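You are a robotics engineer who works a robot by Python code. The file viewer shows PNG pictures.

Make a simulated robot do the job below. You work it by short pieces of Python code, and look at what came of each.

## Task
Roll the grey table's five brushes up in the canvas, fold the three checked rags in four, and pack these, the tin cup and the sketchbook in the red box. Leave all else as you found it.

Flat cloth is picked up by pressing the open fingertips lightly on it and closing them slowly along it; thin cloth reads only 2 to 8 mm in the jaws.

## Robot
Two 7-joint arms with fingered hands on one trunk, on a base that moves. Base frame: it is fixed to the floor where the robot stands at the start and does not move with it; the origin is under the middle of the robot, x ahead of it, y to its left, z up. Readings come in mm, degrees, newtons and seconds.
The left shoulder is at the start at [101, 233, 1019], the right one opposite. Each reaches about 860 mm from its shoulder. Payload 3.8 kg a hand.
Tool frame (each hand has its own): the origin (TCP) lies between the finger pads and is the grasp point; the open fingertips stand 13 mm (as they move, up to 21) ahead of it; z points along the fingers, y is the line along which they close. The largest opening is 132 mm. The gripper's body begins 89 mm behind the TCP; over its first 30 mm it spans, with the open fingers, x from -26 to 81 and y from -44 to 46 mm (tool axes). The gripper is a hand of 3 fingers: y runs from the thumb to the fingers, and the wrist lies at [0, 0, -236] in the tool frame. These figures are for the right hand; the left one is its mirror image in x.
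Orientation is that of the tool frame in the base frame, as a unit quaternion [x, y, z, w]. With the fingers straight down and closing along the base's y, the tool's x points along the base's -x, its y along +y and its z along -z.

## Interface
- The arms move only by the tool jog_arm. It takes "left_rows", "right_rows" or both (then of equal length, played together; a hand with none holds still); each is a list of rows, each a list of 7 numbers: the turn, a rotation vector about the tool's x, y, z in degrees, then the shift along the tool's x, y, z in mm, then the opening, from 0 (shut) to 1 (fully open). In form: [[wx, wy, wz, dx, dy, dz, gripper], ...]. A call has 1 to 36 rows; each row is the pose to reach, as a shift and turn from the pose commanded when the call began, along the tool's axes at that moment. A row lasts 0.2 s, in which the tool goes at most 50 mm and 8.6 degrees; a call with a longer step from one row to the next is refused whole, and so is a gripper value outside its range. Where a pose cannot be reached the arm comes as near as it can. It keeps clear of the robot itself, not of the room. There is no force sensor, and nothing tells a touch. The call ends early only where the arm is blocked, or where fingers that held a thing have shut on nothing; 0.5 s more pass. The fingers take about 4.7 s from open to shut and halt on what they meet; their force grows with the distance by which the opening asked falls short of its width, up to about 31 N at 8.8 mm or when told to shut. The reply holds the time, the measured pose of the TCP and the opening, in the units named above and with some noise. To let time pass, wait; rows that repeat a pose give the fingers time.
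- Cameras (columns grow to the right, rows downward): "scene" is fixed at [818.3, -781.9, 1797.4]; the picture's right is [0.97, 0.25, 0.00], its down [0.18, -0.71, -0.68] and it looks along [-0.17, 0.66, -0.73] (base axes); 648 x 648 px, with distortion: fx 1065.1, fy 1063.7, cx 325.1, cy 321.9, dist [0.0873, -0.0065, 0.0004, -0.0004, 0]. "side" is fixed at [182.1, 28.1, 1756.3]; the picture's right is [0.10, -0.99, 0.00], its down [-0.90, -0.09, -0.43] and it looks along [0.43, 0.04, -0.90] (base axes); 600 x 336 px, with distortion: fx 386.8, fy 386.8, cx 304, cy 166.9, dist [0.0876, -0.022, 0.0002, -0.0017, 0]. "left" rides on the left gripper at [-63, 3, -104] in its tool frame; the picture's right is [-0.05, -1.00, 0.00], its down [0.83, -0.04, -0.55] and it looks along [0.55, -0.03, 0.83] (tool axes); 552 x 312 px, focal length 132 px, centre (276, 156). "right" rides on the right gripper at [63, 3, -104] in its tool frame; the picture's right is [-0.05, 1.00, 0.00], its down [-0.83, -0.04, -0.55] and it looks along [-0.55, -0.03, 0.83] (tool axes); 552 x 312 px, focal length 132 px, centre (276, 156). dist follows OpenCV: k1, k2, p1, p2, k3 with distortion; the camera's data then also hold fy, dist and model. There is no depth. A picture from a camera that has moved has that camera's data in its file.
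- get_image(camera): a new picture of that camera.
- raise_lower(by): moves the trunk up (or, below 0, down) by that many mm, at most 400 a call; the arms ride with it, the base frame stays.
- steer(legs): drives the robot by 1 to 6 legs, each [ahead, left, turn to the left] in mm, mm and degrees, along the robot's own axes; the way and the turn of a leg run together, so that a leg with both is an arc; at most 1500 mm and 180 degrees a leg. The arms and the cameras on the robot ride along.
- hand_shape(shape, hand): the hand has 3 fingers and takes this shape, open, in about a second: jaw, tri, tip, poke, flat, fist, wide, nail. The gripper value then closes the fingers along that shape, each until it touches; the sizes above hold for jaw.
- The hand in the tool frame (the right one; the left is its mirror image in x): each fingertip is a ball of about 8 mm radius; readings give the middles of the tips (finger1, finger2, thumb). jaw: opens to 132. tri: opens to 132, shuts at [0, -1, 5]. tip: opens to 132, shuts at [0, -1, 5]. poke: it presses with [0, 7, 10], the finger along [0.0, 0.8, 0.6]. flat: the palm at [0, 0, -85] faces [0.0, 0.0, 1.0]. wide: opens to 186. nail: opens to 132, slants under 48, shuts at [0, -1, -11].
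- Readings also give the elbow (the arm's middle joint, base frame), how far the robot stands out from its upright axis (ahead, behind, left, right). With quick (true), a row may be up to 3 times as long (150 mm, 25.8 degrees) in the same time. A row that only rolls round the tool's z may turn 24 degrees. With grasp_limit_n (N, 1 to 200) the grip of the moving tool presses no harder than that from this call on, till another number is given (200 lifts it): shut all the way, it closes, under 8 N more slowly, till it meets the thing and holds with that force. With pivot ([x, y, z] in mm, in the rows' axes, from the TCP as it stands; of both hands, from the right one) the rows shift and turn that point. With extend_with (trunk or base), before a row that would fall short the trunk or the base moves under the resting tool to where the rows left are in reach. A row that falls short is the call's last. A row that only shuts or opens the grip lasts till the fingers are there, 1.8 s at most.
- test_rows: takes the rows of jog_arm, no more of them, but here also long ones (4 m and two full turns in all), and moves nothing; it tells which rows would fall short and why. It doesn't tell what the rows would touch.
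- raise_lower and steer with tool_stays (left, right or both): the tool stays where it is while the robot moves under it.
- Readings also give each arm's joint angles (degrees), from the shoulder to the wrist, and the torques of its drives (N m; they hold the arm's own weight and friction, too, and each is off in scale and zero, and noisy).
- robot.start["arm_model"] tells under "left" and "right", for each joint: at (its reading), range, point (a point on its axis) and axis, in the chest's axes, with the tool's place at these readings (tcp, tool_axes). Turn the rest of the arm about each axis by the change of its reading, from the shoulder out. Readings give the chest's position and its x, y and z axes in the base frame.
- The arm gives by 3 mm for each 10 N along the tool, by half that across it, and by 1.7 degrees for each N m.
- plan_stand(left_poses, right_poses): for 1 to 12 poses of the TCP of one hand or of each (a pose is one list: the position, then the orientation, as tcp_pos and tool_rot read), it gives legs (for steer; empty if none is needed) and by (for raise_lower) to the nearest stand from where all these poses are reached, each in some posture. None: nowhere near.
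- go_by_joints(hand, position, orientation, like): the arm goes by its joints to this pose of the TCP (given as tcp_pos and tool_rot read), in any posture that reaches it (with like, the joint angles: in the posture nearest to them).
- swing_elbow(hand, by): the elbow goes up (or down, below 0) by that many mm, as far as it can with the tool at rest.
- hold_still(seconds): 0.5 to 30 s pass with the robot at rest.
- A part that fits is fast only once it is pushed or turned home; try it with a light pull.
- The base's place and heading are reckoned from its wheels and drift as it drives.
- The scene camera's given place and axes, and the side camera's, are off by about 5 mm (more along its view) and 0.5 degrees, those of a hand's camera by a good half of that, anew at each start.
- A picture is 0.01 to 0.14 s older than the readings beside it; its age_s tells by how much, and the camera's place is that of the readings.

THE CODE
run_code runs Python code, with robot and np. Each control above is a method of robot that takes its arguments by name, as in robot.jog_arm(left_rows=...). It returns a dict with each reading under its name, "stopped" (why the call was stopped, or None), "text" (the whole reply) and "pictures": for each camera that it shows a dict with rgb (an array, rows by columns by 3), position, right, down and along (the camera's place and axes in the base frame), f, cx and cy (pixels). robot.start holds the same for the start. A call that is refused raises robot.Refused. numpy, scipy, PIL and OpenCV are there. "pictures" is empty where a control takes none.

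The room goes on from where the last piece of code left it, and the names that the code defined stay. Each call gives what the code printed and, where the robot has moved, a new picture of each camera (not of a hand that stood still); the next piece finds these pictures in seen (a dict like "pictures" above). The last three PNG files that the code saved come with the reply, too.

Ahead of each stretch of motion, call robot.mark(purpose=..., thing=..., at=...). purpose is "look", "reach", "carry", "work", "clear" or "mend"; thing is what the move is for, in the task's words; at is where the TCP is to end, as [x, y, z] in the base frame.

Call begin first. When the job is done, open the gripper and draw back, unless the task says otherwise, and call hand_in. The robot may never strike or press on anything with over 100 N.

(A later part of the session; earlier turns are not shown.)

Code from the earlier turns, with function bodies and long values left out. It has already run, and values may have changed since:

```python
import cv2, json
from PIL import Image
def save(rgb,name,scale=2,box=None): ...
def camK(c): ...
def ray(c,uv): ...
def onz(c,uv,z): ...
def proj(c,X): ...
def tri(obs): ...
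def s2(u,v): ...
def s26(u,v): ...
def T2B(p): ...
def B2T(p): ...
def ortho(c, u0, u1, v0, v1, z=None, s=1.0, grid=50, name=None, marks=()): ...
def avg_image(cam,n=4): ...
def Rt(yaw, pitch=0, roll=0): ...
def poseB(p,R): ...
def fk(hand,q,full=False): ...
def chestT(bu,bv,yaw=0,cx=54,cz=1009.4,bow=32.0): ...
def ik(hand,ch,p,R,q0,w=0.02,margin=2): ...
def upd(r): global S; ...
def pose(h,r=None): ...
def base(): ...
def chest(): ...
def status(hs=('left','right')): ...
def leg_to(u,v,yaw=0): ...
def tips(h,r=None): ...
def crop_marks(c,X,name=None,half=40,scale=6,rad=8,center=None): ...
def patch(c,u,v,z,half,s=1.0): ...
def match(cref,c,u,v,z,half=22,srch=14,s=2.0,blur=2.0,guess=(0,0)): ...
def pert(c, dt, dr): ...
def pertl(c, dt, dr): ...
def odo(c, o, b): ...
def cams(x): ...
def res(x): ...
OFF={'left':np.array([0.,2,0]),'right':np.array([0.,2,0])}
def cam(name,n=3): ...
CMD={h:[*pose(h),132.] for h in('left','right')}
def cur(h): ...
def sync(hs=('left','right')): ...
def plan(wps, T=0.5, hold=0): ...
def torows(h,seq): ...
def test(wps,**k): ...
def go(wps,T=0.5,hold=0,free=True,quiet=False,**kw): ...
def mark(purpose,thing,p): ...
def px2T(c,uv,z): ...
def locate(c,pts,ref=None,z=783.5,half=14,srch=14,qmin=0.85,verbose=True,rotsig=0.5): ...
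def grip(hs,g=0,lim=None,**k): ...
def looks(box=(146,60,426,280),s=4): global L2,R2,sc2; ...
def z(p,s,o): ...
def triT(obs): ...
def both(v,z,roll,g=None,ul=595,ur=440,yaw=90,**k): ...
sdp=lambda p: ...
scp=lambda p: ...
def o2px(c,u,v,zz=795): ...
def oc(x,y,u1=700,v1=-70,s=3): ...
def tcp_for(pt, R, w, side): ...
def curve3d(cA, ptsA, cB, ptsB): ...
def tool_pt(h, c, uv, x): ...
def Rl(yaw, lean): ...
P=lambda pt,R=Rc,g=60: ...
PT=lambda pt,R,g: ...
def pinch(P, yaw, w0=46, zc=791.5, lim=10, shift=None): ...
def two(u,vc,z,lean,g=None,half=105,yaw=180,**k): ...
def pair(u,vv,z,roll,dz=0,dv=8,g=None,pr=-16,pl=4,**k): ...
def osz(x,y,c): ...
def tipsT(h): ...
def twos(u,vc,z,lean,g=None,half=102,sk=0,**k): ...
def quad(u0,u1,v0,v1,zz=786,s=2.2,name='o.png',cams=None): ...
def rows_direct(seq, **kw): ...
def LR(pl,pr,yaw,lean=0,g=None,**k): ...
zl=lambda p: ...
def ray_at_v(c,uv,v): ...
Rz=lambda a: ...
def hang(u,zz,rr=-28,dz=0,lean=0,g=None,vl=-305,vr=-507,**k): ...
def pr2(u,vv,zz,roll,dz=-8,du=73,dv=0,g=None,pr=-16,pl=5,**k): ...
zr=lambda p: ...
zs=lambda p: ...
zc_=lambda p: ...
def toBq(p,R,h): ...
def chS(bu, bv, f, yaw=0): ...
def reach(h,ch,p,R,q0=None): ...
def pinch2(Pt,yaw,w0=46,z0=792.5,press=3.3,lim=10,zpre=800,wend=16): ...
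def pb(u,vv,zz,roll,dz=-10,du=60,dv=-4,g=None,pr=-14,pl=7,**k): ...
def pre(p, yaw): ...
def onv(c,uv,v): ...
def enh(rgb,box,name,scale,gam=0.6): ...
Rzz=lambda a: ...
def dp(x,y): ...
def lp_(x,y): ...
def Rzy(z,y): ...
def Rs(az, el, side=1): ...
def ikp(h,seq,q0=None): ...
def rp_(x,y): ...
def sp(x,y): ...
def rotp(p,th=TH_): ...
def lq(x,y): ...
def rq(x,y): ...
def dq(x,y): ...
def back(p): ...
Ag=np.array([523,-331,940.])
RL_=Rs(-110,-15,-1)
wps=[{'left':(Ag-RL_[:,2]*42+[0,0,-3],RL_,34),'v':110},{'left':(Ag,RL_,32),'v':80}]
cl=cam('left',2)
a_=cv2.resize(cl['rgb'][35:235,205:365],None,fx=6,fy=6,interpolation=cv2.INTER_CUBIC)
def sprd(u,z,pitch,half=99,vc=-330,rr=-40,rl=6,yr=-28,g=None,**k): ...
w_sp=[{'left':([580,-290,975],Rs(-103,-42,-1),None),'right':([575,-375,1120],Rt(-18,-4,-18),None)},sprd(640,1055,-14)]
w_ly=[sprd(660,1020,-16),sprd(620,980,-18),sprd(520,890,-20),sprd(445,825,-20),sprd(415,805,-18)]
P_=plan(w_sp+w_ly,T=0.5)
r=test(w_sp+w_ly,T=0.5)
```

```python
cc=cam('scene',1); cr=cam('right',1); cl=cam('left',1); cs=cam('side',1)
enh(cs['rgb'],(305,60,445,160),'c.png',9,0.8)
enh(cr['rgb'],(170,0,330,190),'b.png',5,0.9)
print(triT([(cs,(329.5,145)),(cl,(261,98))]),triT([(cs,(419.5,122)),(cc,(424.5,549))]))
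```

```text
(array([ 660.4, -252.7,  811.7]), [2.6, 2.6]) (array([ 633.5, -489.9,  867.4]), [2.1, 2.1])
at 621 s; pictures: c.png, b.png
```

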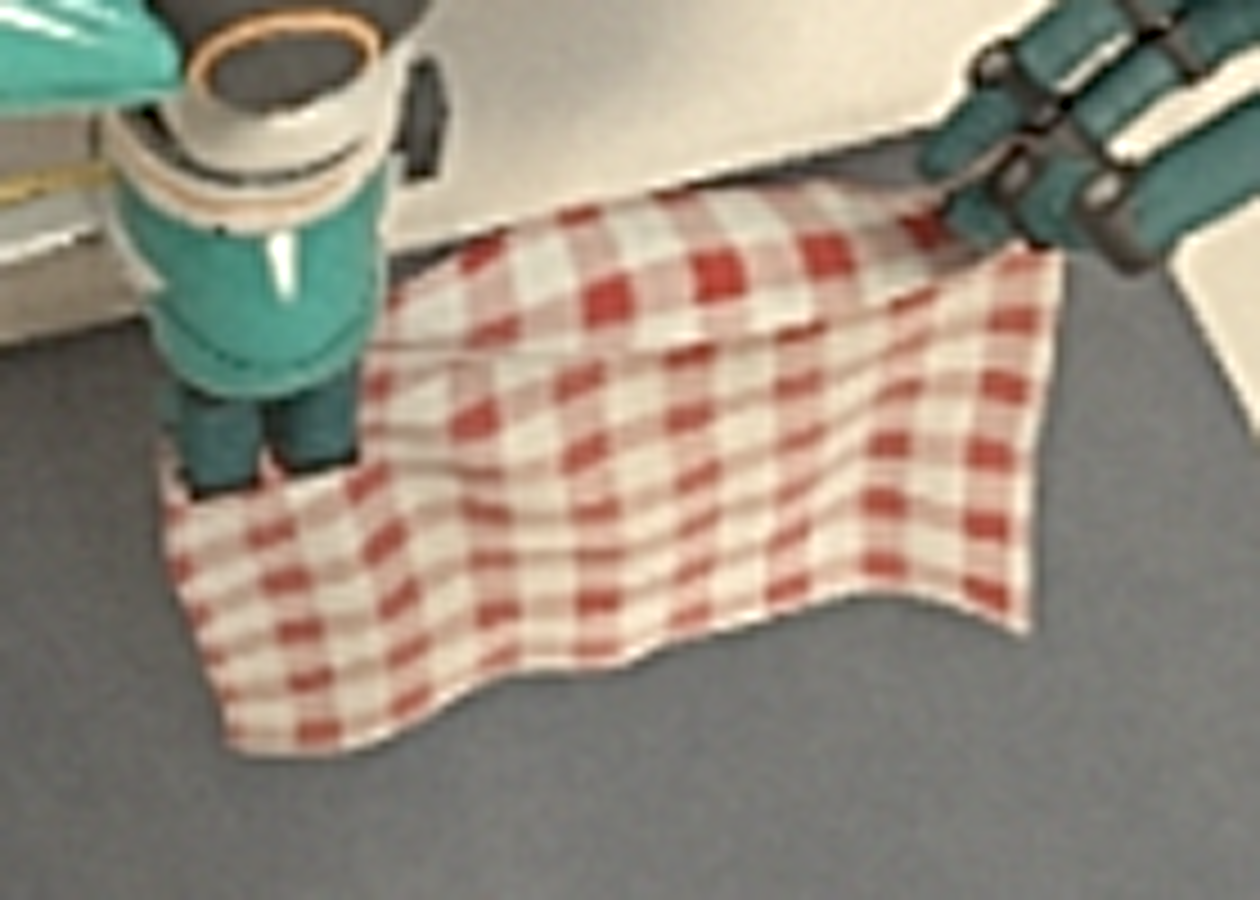

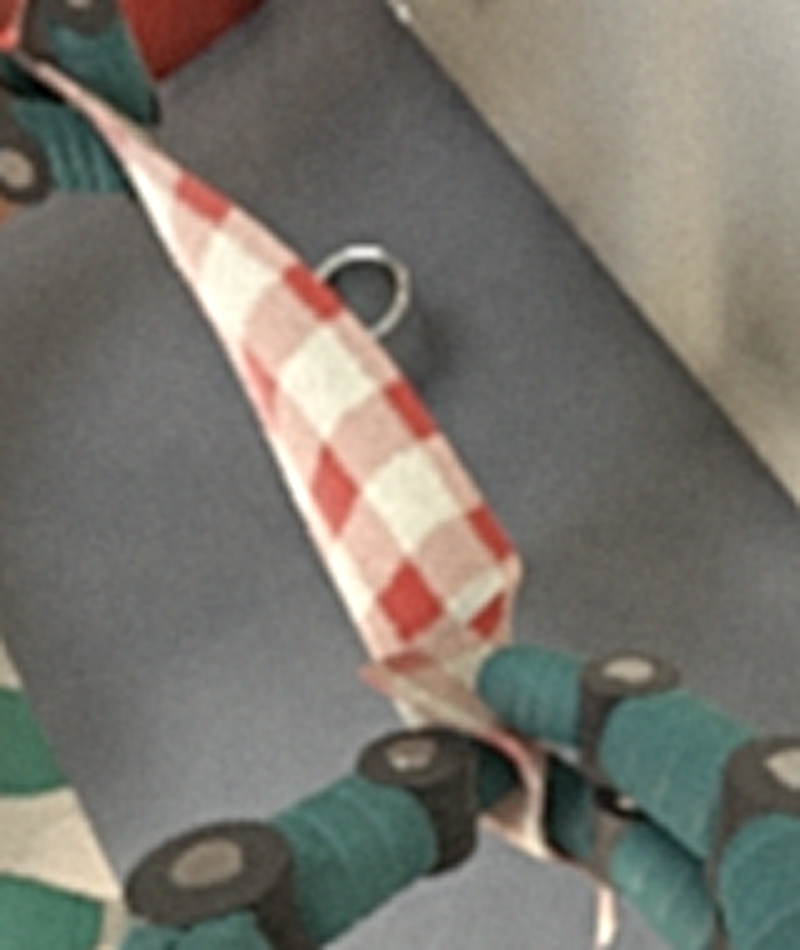

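```python
def sp2(u,z,pitch,du,dz,half=98,vc=-322,rr=-40,rl=6,yr=-28,g=None,**k):
    return {'left':([u,vc+half,z],Rt(176,pitch,rl),g),'right':([u+du,vc-half,z+dz],Rt(yr,pitch,rr),g),**k}
w_ly=[sp2(685,1045,-15,0,-32,v=130),sp2(640,1012,-17,3,-34,v=150),sp2(530,905,-20,15,-24,v=190),sp2(450,830,-20,26,-4,v=160),sp2(418,803,-18,28,8,v=110)]
r=test(w_ly,T=0.4)
if 'every row' in r['text']:
    mark('mend','red checked rag',[418,-224,803])
    go(w_ly,T=0.4)
    cc=cam('scene',1); cr=cam('right',1); cl=cam('left',1); cs=cam('side',2)
    quad(360,720,-500,-160,zz=784,s=1.6)
```

```text
16 rows: every row is in reach
left fingertips at the last pose, as now bent (base frame): [[469.0, -36.0, 800.0], [477.0, -59.0, 801.0], [481.0, -45.0, 805.0]]
right fingertips at the last pose, as now bent (base frame): [[574.0, -209.0, 817.0], [572.0, -226.0, 799.0], [567.0, -217.0, 809.0]]
t=624.4 rows=16 left at [ 418.5 -224.   802.6] err [ 0.5  0.  -0.4] [ 0.3 -0.1  0.1] w 0.0 tips [[-11.4, 4.7, 6.5], [12.2, 5.8, 6.9], [-0.7, -3.6, 5.5]] q [85.4, 29.9, -97.3, 127.6, -128.3, 89.0, 151.1]
t=624.4 rows=16 right at [ 446.5 -420.9  811.1] err [ 0.5 -0.9  0.1] [-0.1  0.2 -0. ] w 0.0 tips [[12.3, -0.1, 3.5], [-12.1, 2.3, 4.8], [0.2, -5.7, 4.5]] q [72.1, 61.4, -88.1, 95.6, -51.5, 38.2, -159.0]
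at 625 s; pictures: scene, right, left, side, o.png
```

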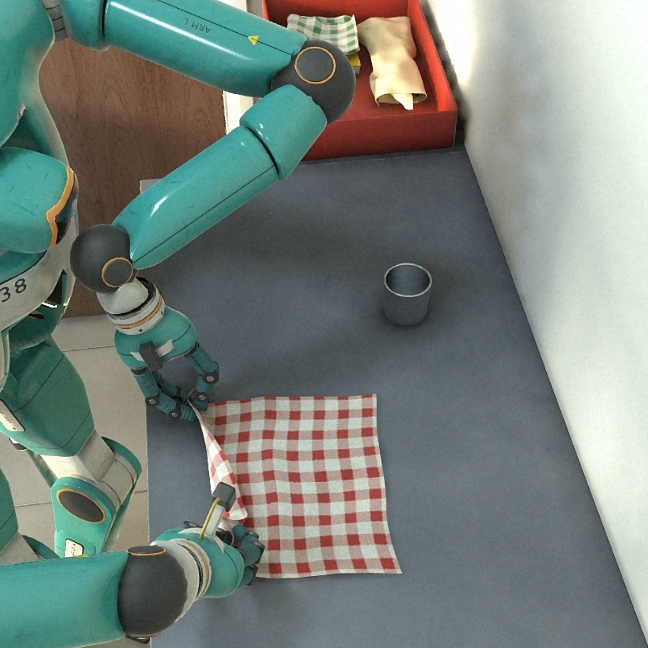

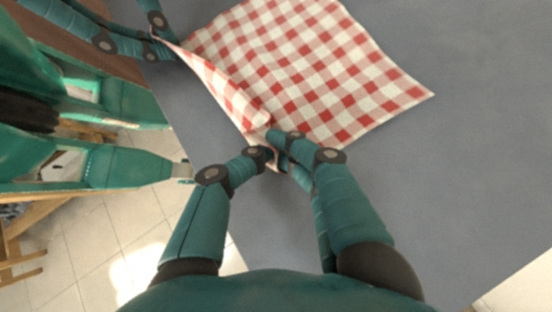

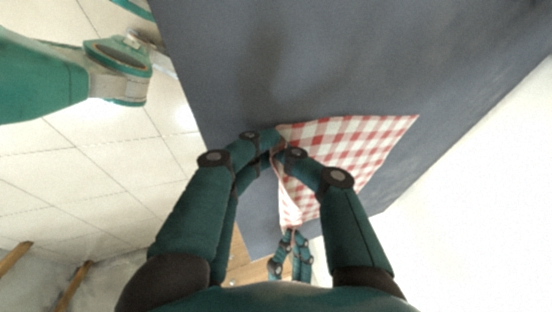

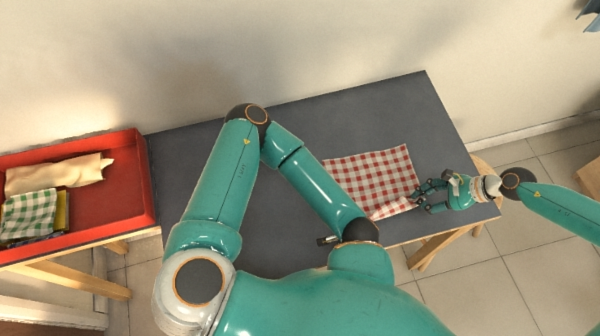

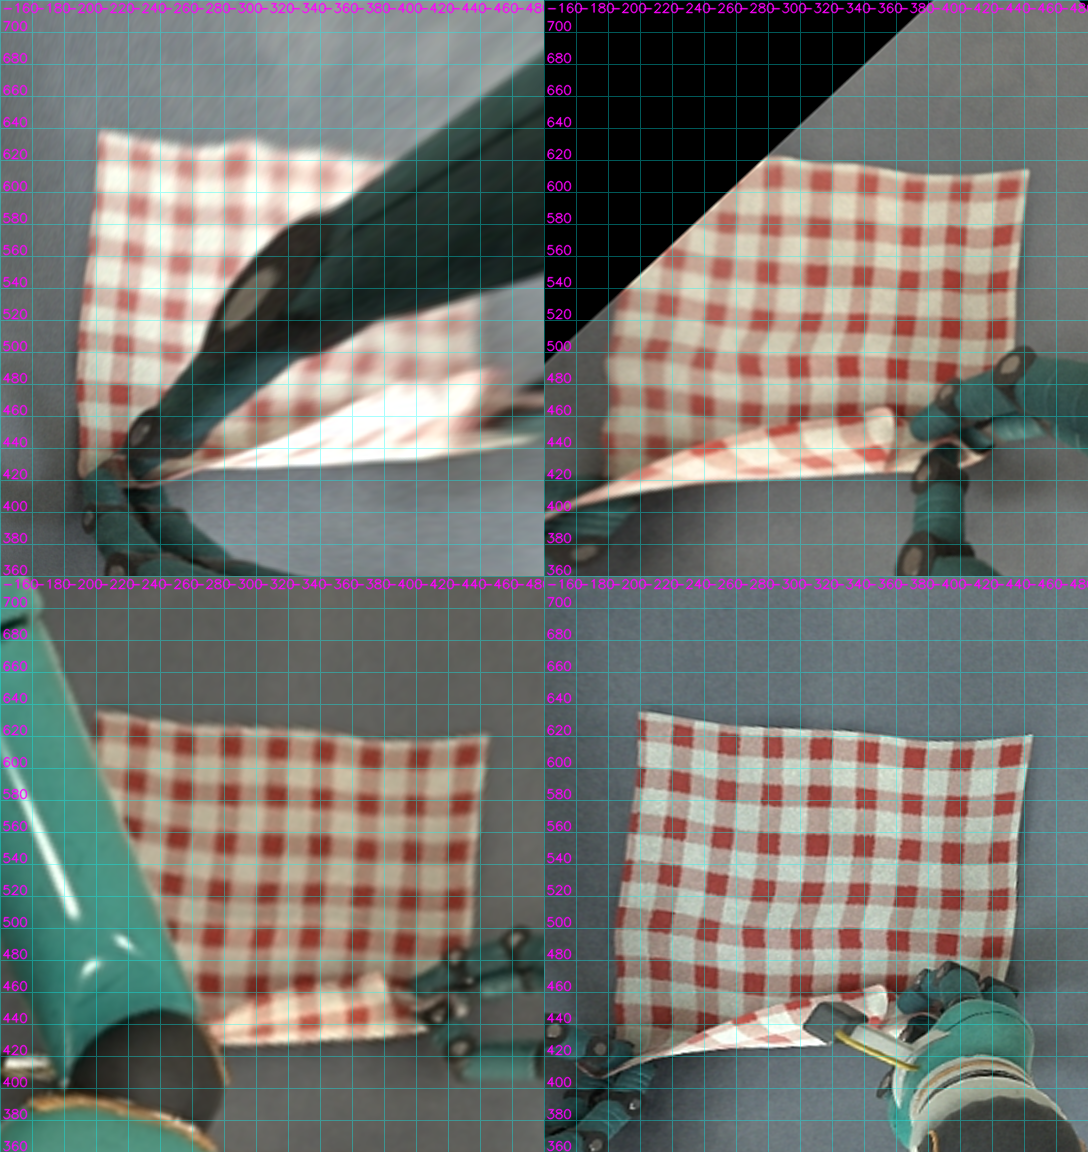

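```python
w_=[{'right':([425,-417,826],Rt(-28,-20,-36),None),'left':([414,-222,803],Rt(176,-18,6),None),'v':70},
    {'right':([398,-413,812],Rt(-30,-22,-32),None),'left':([409,-221,801],Rt(176,-18,6),None),'v':70}]
r=test(w_,T=0.3)
if 'every row' in r['text']:
    mark('mend','red checked rag',[398,-413,812])
    go(w_,T=0.3)
    cc=cam('scene',1); cr=cam('right',1); cl=cam('left',1); cs=cam('side',2)
    quad(340,680,-500,-160,zz=784,s=1.6)
    enh(cr['rgb'],(140,0,400,200),'b.png',4,0.9)
```

```text
6 rows: every row is in reach
left fingertips at the last pose, as now bent (base frame): [[460.0, -37.0, 798.0], [467.0, -60.0, 799.0], [471.0, -45.0, 803.0]]
right fingertips at the last pose, as now bent (base frame): [[527.0, -221.0, 817.0], [526.0, -239.0, 801.0], [519.0, -228.0, 809.0]]
t=626.0 rows=6 left at [ 408.8 -220.7  801.3] err [-0.2  0.3  0.3] [ 0.3 -0.1  0.1] w 0.0 tips [[-11.4, 4.7, 6.5], [12.2, 5.8, 6.9], [-0.7, -3.6, 5.5]] q [85.6, 28.6, -98.1, 128.4, -128.5, 89.7, 153.3]
t=626.0 rows=6 right at [ 398.5 -413.5  812.9] err [ 0.5 -0.5  0.9] [-0.  -0.2 -0.2] w 0.0 tips [[12.3, -0.1, 3.5], [-12.1, 2.3, 4.8], [0.2, -5.7, 4.5]] q [79.4, 69.7, -101.6, 113.8, -72.4, 21.6, -137.9]
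at 626 s; pictures: scene, right, left, side, o.png, b.png
```

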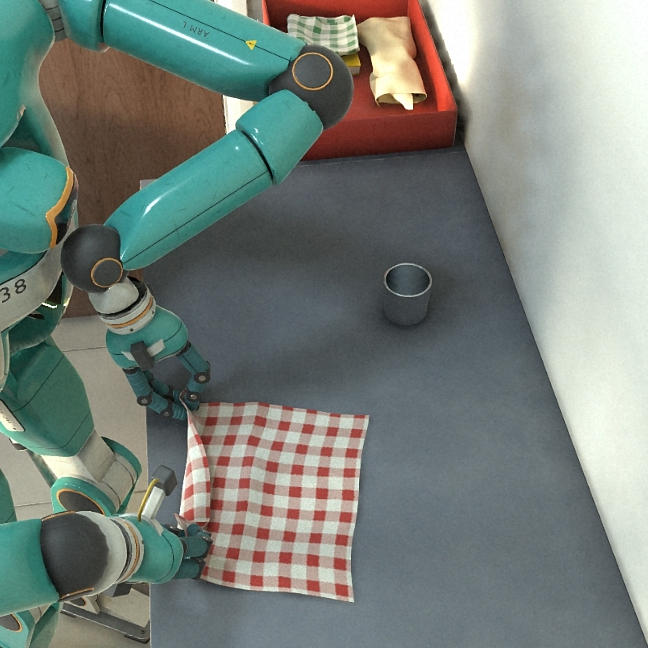

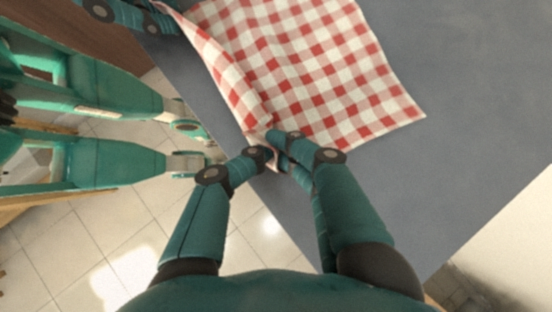

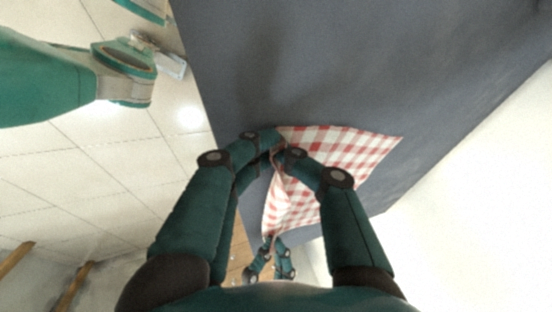

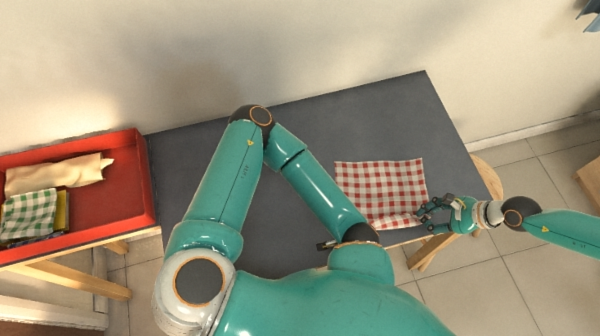

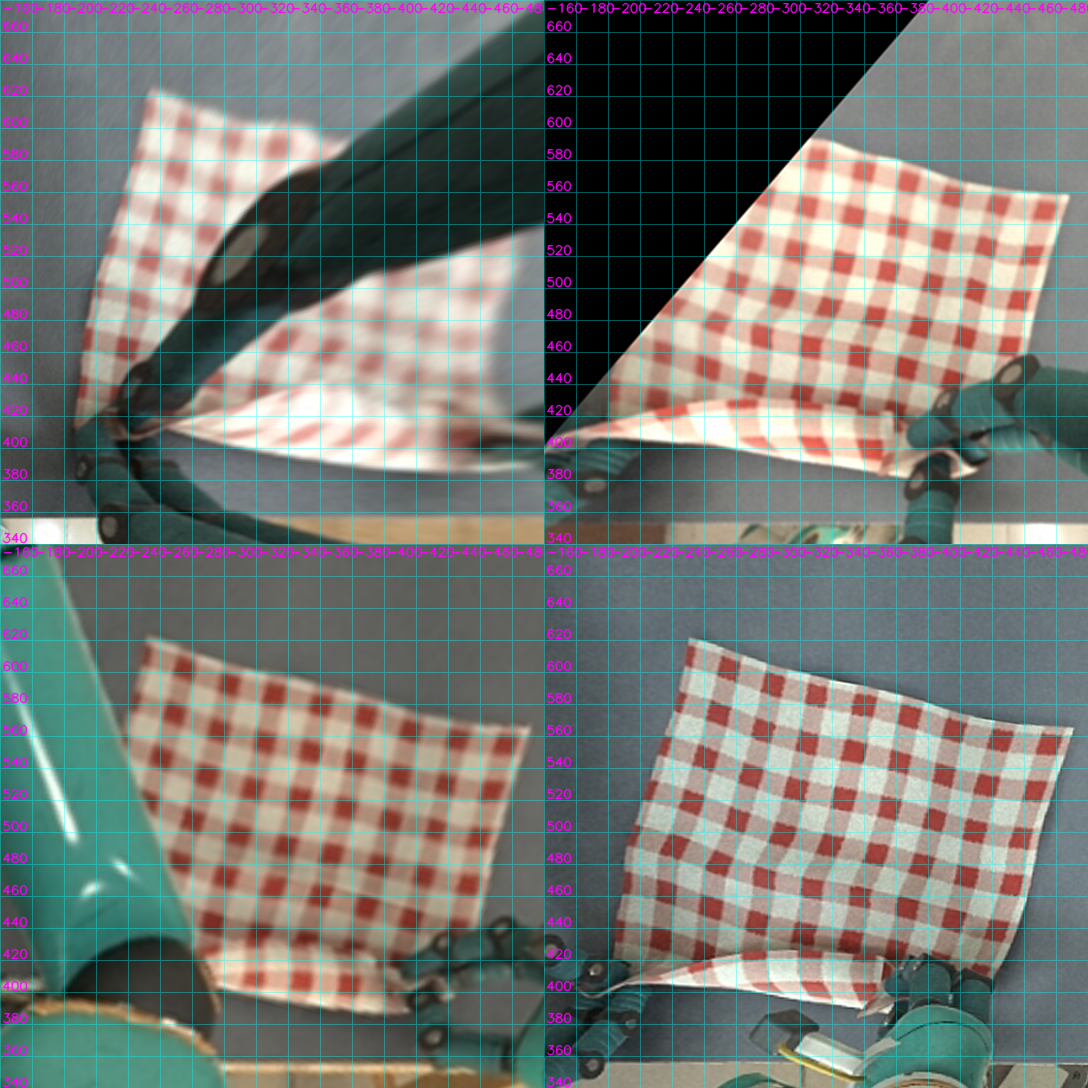

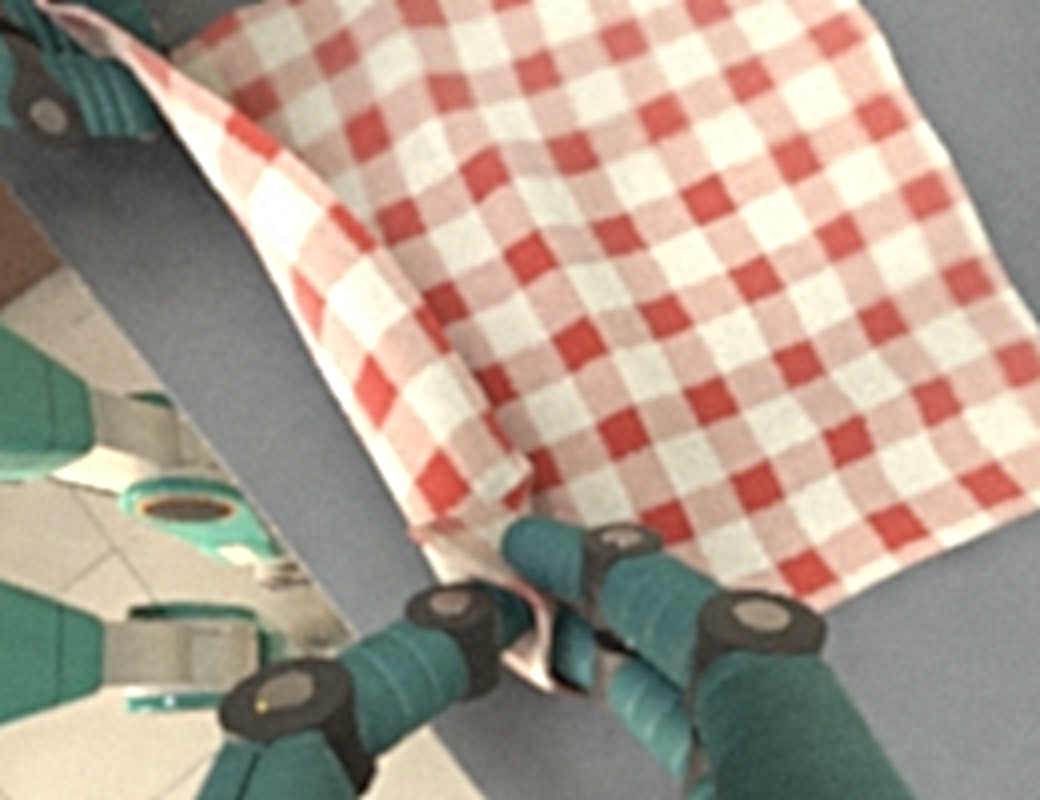

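```python
for h in ('left','right'): CMD[h][2]=2
Rr_=Rt(-30,-22,-32)
w_=[{'right':([397,-414,814],Rr_,24),'left':([407,-220,802],Rt(176,-18,6),24)},
    {'right':(np.array([390,-418,818])-Rr_[:,2]*38,Rt(-32,-20,-30),40),'left':([398,-205,835],Rt(175,-14,6),38),'t':0.6},
    {'right':([420,-440,900],Rt(-100,-6,-8),46),'left':([480,-205,885],Rt(168,-3,0),46)}]
r=test(w_,T=0.35)
if 'every row' in r['text']:
    mark('clear','red checked rag',[420,-440,900])
    go(w_,T=0.35)
    cc=cam('scene',2); cr=cam('right',2); cl=cam('left',2); cs=cam('side',2)
    quad(310,650,-500,-160,zz=784,s=1.8)
```

```text
17 rows: left hand would fall short: row 5, 6, 7, 8, 9, 10 (row 5: the arm would meet the robot's body; short by 4.0 mm and 0.0 degrees; another posture of the arm reaches the last pose; with extend_with the robot looks for a place from which the rows are in reach)
left fingertips at the last pose, as now bent (base frame): [[519.0, 6.0, 884.0], [523.0, -18.0, 883.0], [530.0, -5.0, 885.0]]
right fingertips at the last pose, as now bent (base frame): [[566.0, -246.0, 897.0], [544.0, -253.0, 894.0], [553.0, -242.0, 897.0]]
at 626 s; pictures: scene, side
```

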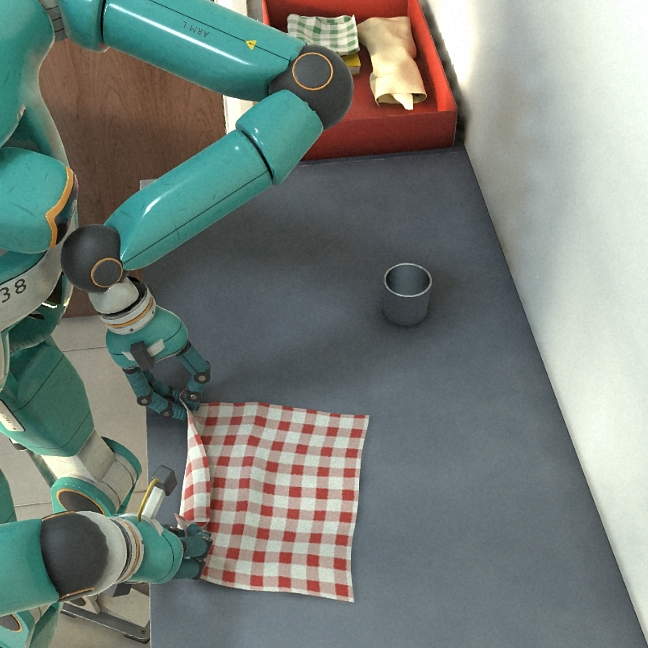

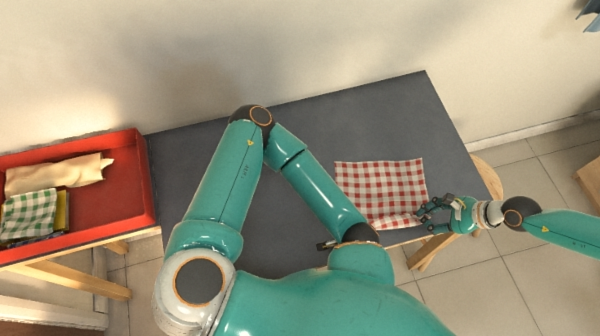

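```python
w_=[{'right':([397,-414,814],Rr_,24),'left':([407,-220,803],Rt(176,-12,6),24)},
    {'right':(np.array([390,-418,818])-Rr_[:,2]*38,Rt(-32,-20,-30),40),'left':([402,-208,835],Rt(175,0,5),38),'t':0.6},
    {'right':([420,-440,900],Rt(-100,-6,-8),46),'left':([480,-205,885],Rt(168,0,0),46)}]
r=test(w_,T=0.35)
if 'every row' in r['text']:
    mark('clear','red checked rag',[420,-440,900])
    go(w_,T=0.35)
    cc=cam('scene',2); cr=cam('right',2); cl=cam('left',2); cs=cam('side',2)
    quad(310,650,-500,-160,zz=784,s=1.8)
```

```text
17 rows: every row is in reach
left fingertips at the last pose, as now bent (base frame): [[519.0, 6.0, 884.0], [522.0, -18.0, 883.0], [530.0, -5.0, 885.0]]
right fingertips at the last pose, as now bent (base frame): [[566.0, -246.0, 897.0], [544.0, -253.0, 894.0], [553.0, -242.0, 897.0]]
t=629.9 rows=17 left at [ 480.3 -204.2  884.7] err [ 0.3  0.8 -0.3] [-0.3  0.1 -0.3] w 45.4 tips [[-11.9, 30.0, 5.5], [12.4, 30.3, 5.0], [0.7, -31.5, 3.9]] q [92.2, 52.2, -86.0, 123.8, -95.4, 75.9, 111.8]
t=629.9 rows=17 right at [ 419.2 -440.2  900.4] err [-0.8 -0.2  0.4] [-0.1 -0.   0.3] w 44.8 tips [[11.9, 31.0, 4.8], [-12.0, 30.8, 5.0], [-0.3, -32.4, 4.0]] q [110.0, 61.1, -111.0, 113.9, -78.2, 49.1, -46.0]
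at 630 s; pictures: scene, right, left, side, o.png
```

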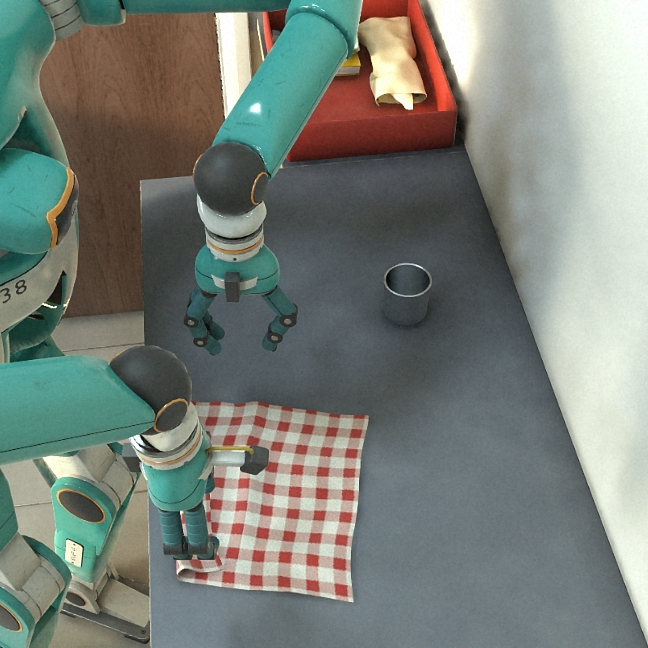

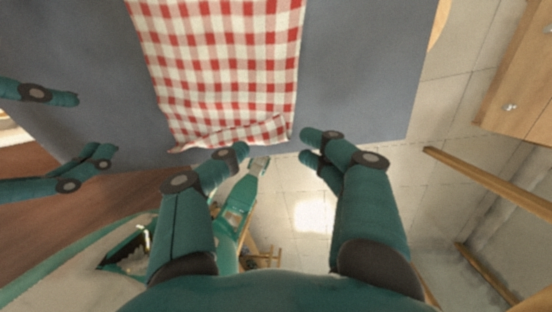

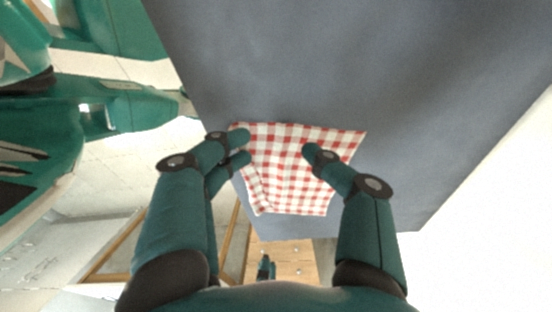

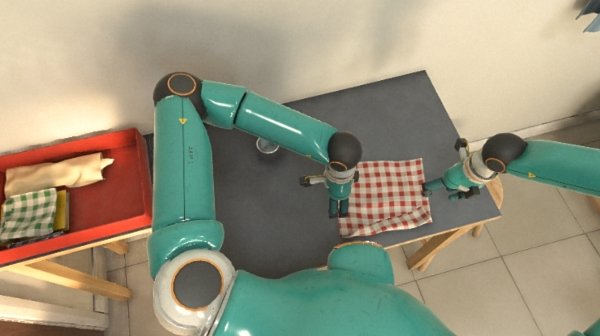

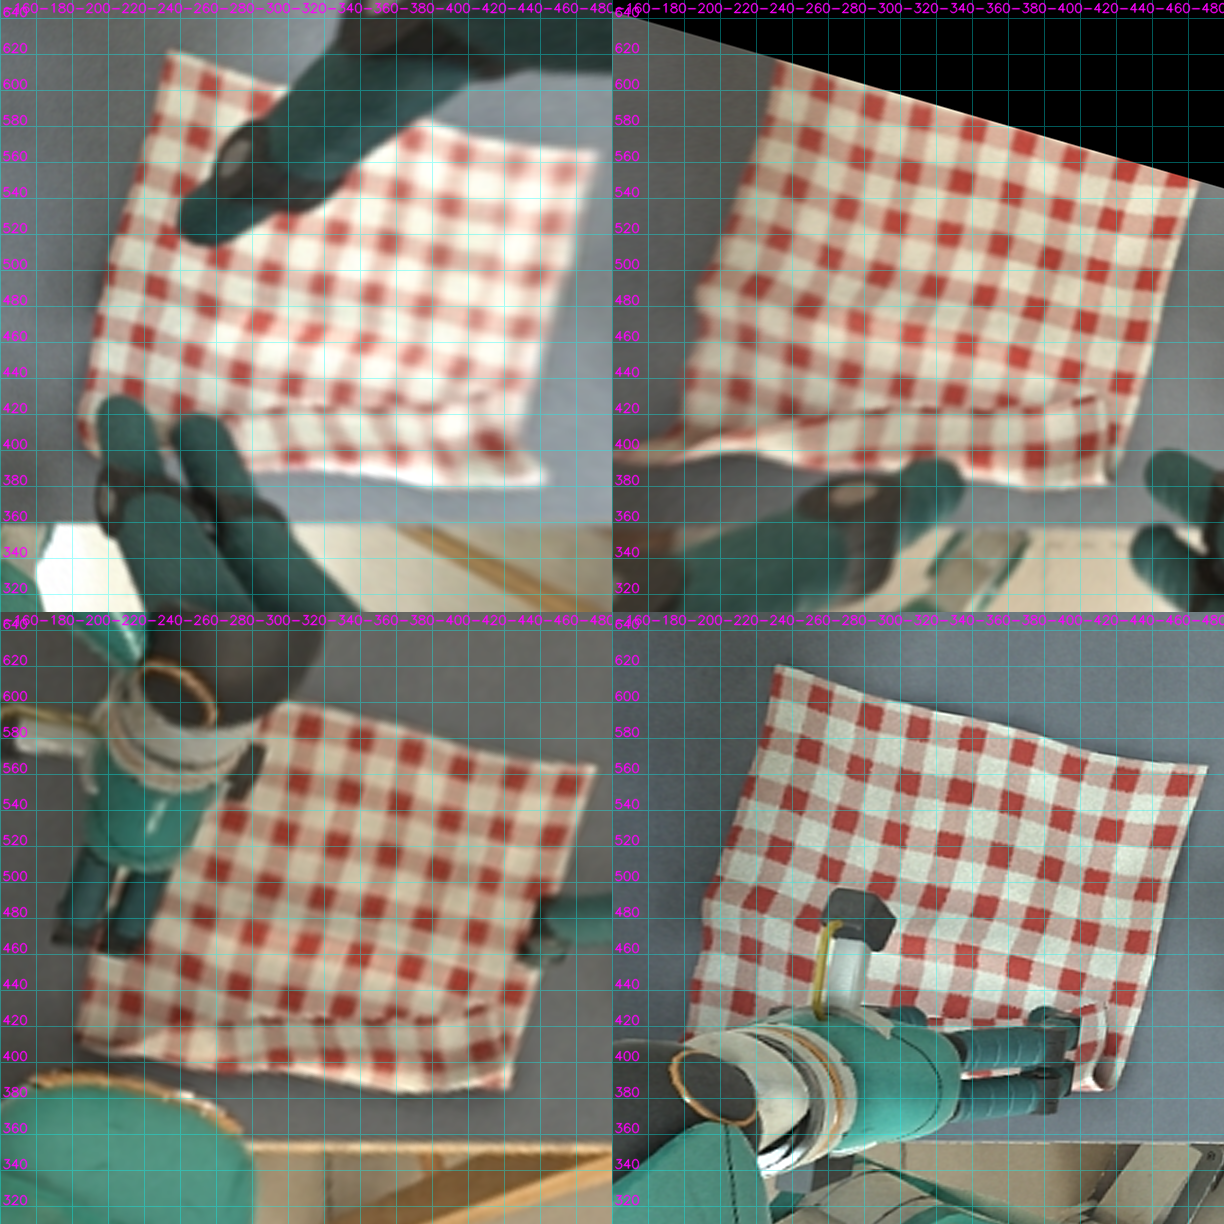

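```python
ims=[ortho(c_,370,560,-480,-180,z=783.5,s=4,grid=20) for c_ in (cr,cs)]
Image.fromarray(np.vstack(ims)).save('a.png')
ortho(cc,370,640,-490,-170,z=783.5,s=3.6,grid=20,name='b.png')
```

```text
at 630 s; pictures: a.png, b.png
```

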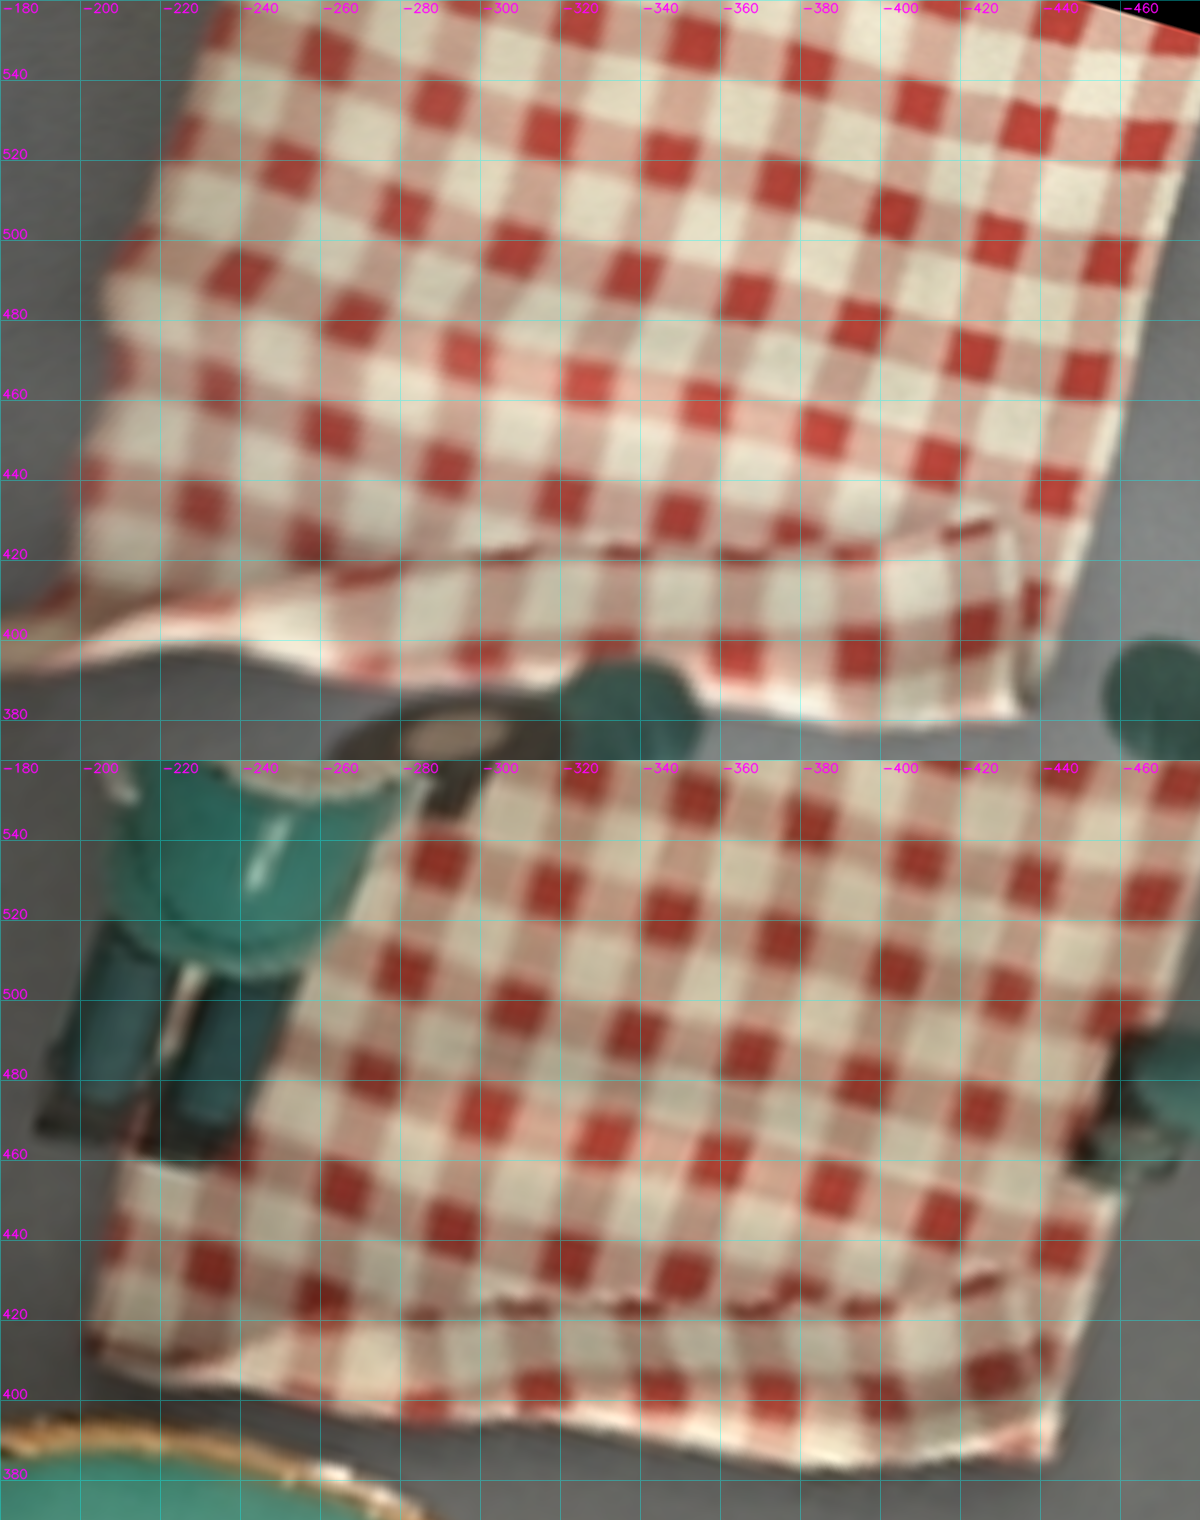

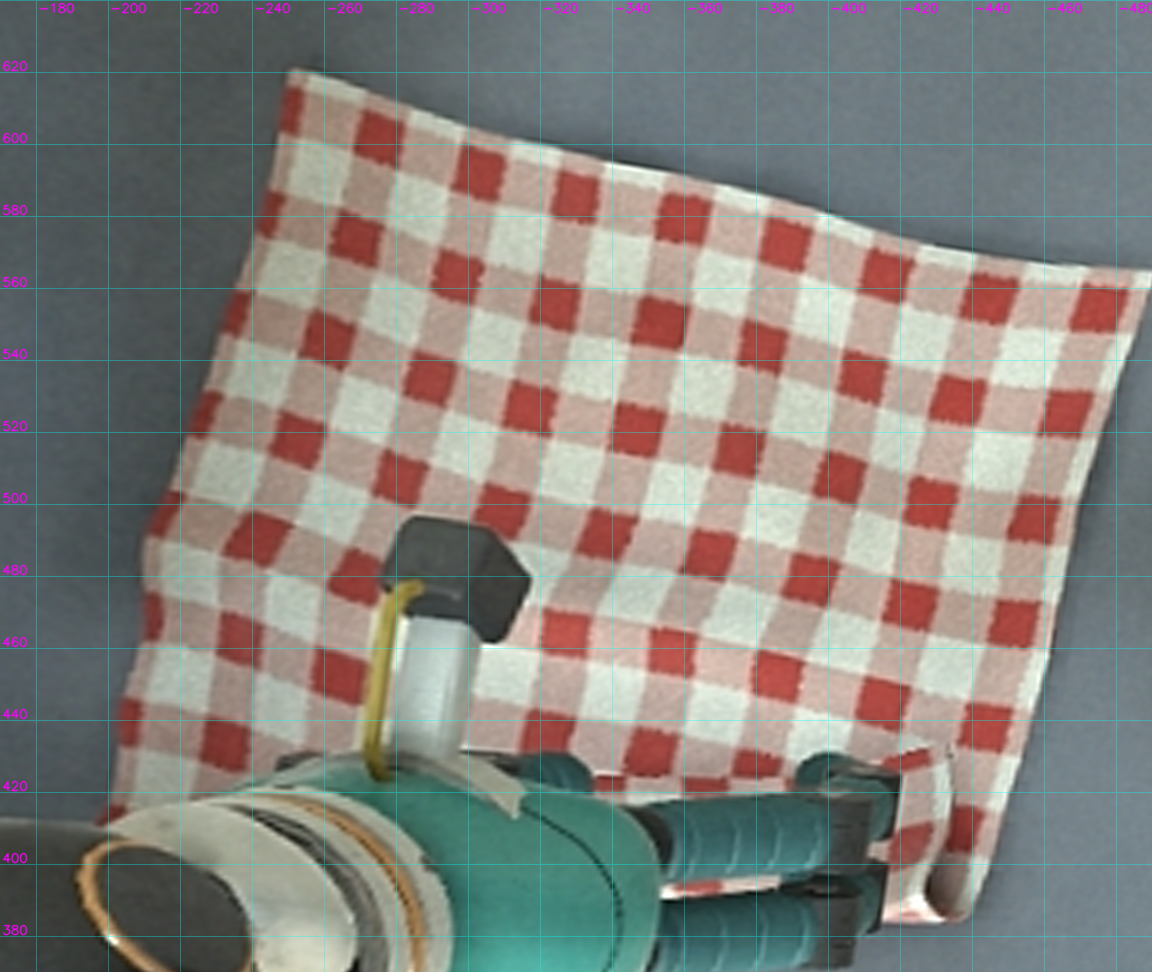

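```python
PL=(496.5,-241); PR=(453,-408); YW_=165.4
wps=[{'right':([445,-415,850],Rt(190,-1,-1),43),'left':([492,-230,850],Rt(166,0,0),44)},
     {'right':([*PR,812],Rl(YW_,-1.5),42),'left':([*PL,812],Rl(YW_,-1.5),44)}]
r=test(wps,T=0.4)
if 'every row' in r['text']:
    mark('reach','red checked rag',[*PR,792])
    go(wps,T=0.4)
    cc=cam('scene',2); cr=cam('right',2); cl=cam('left',2); cs=cam('side',2)
    tl_,tr_=tipsT('left'),tipsT('right');print(tl_,tr_)
    a_=ortho(cl,410,580,-300,-180,z=783.5,s=5,grid=20,marks=list(tl_)+[PL]);b_=ortho(cr,370,540,-480,-350,z=783.5,s=5,grid=20,marks=list(tr_)+[PR])
    Image.fromarray(np.hstack([a_,b_])).save('a.png')
```

```text
14 rows: every row is in reach
left fingertips at the last pose, as now bent (base frame): [[523.0, -25.0, 813.0], [526.0, -49.0, 813.0], [586.0, -29.0, 812.0]]
right fingertips at the last pose, as now bent (base frame): [[544.0, -222.0, 808.0], [541.0, -199.0, 808.0], [605.0, -202.0, 807.0]]
t=633.1 rows=14 left at [ 496.  -241.2  812. ] err [-0.5 -0.2  0. ] [ 0.   0.  -0.1] w 44.3 tips [[-11.9, 30.0, 5.5], [12.4, 30.3, 5.0], [0.7, -31.0, 3.2]] q [86.8, 43.4, -90.4, 109.2, -99.7, 70.8, 103.4]
t=633.1 rows=14 right at [ 453.6 -408.8  811.6] err [ 0.6 -0.8 -0.4] [-0.1  0.1 -0. ] w 41.6 tips [[11.9, 28.4, 5.1], [-12.0, 29.5, 4.8], [-0.1, -30.0, 3.3]] q [108.4, 37.5, -119.7, 98.4, -77.8, 47.2, 55.2]
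[[ 469.9 -222.   807.3]
 [ 463.5 -245.4  807.8]
 [ 525.7 -249.7  808. ]] [[ 423.  -413.1  807.3]
 [ 428.  -389.7  807.6]
 [ 482.6 -416.3  807.5]]
at 633 s; pictures: scene, right, left, side, a.png
```

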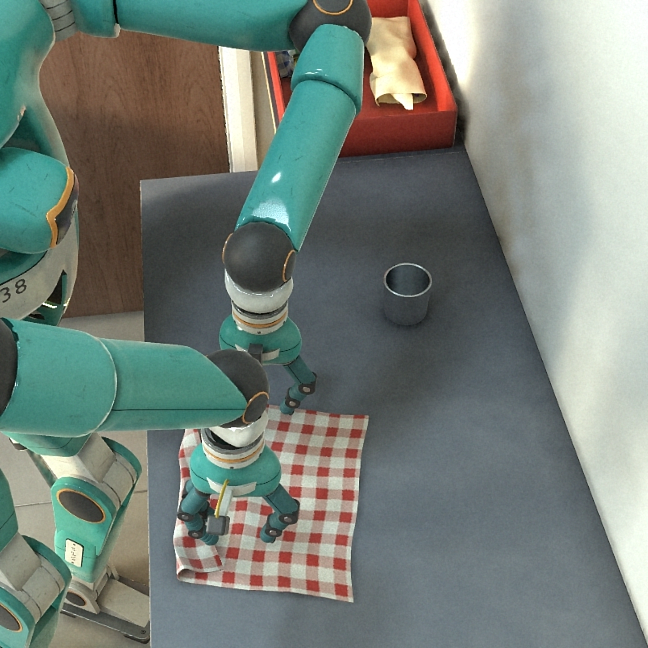

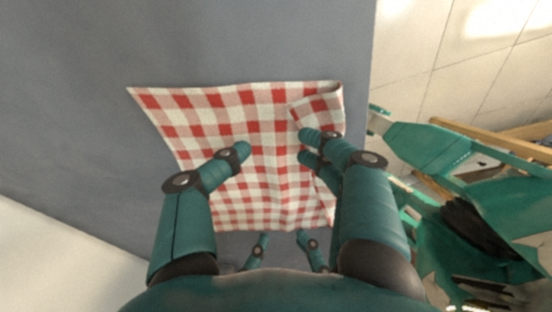

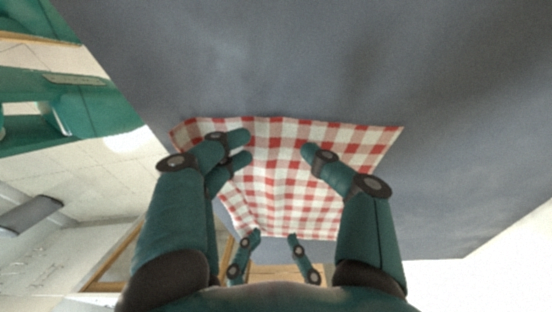

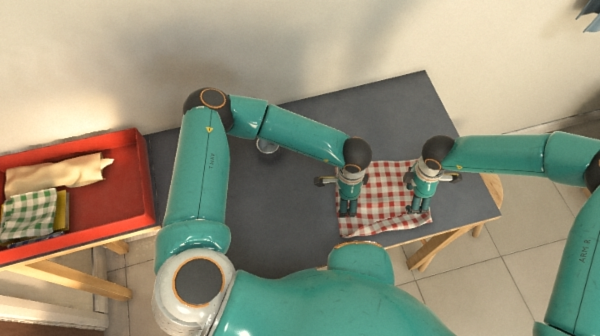

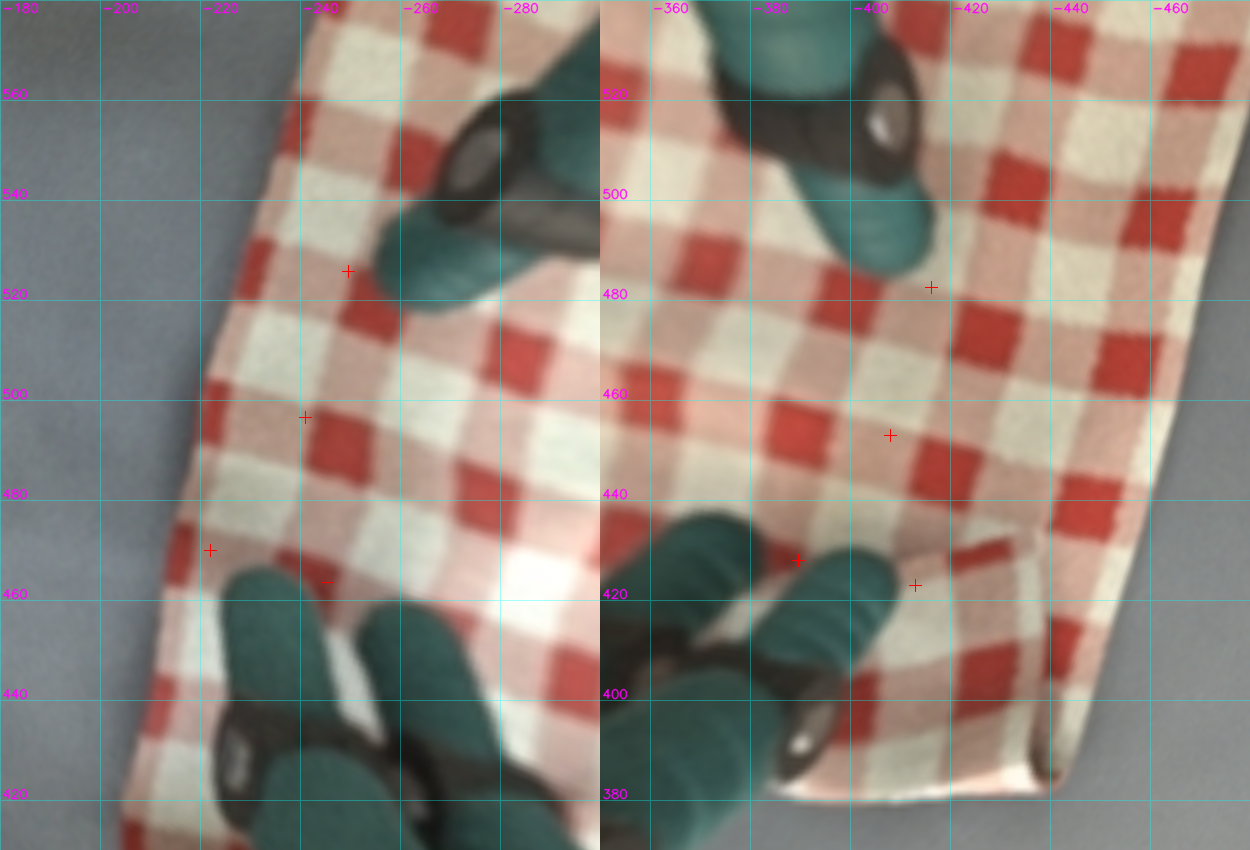

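```python
PL=(496,-244); PR=(453.3,-406)
mark('work','red checked rag',[*PR,792])
zc_=pinch2({'left':PL,'right':PR},YW_,w0=42,z0=792.5,press=2.5,lim=10,zpre=800,wend=16)
cl=cam('left',1); cr=cam('right',1)
Image.fromarray(np.vstack([cl['rgb'][60:260,140:420],cr['rgb'][40:240,140:420]])).resize((840,1200),Image.BICUBIC).save('a.png')
```

```text
t=634.1 rows=3 left at [ 496.1 -243.5  793.2] err [0.1 0.5 0.7] [-0.  -0.1 -0. ] w 43.9 tips [[-11.9, 30.0, 5.5], [12.4, 30.3, 5.0], [-0.6, -30.2, 3.9]] q [85.1, 41.8, -91.4, 107.1, -101.6, 69.7, 103.1]
t=634.1 rows=3 right at [ 453.2 -406.4  794.3] err [-0.1 -0.4  1.8] [-0.2 -0.1  0.1] w 41.6 tips [[11.9, 28.4, 5.1], [-12.0, 29.5, 4.8], [-0.1, -30.0, 3.3]] q [106.5, 35.9, -120.3, 97.0, -79.4, 45.9, 56.0]
zc {'left': 789.0, 'right': np.float64(791.8)}
t=635.7 rows=6 left at [ 495.6 -244.   791.2] err [-0.4 -0.   2.2] [-0.3 -0.  -0. ] w 12.2 tips [[-12.1, 9.6, 2.2], [11.5, 11.5, 4.3], [0.0, -7.4, 1.0]] q [84.4, 42.0, -90.7, 105.7, -99.5, 69.2, 100.7]
t=635.7 rows=6 right at [ 453.3 -405.8  792.1] err [0.  0.2 0.3] [ 0.1 -0.2 -0. ] w 11.4 tips [[11.9, 11.1, 4.3], [-11.7, 11.4, 3.0], [-0.4, -9.8, 2.1]] q [105.5, 35.5, -119.3, 95.0, -76.7, 47.7, 53.1]
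t=636.4 rows=1 left at [ 495.5 -244.2  791.5] err [-0.5 -0.2  2.5] [-0.3 -0.  -0. ] w 10.1 tips [[-12.0, 9.5, 3.5], [11.4, 10.3, 3.8], [0.0, -7.4, 1.0]] q [84.5, 42.0, -90.7, 105.7, -99.5, 69.2, 100.8]
t=636.4 rows=1 right at [ 453.1 -405.9  792.1] err [-0.2  0.1  0.3] [ 0.1 -0.2 -0. ] w 8.7 tips [[12.1, 10.2, 3.7], [-11.8, 8.4, 4.2], [0.6, -8.1, 2.1]] q [105.6, 35.5, -119.3, 95.1, -76.8, 47.7, 53.1]
at 636 s; pictures: scene, right, left, side, a.png
```

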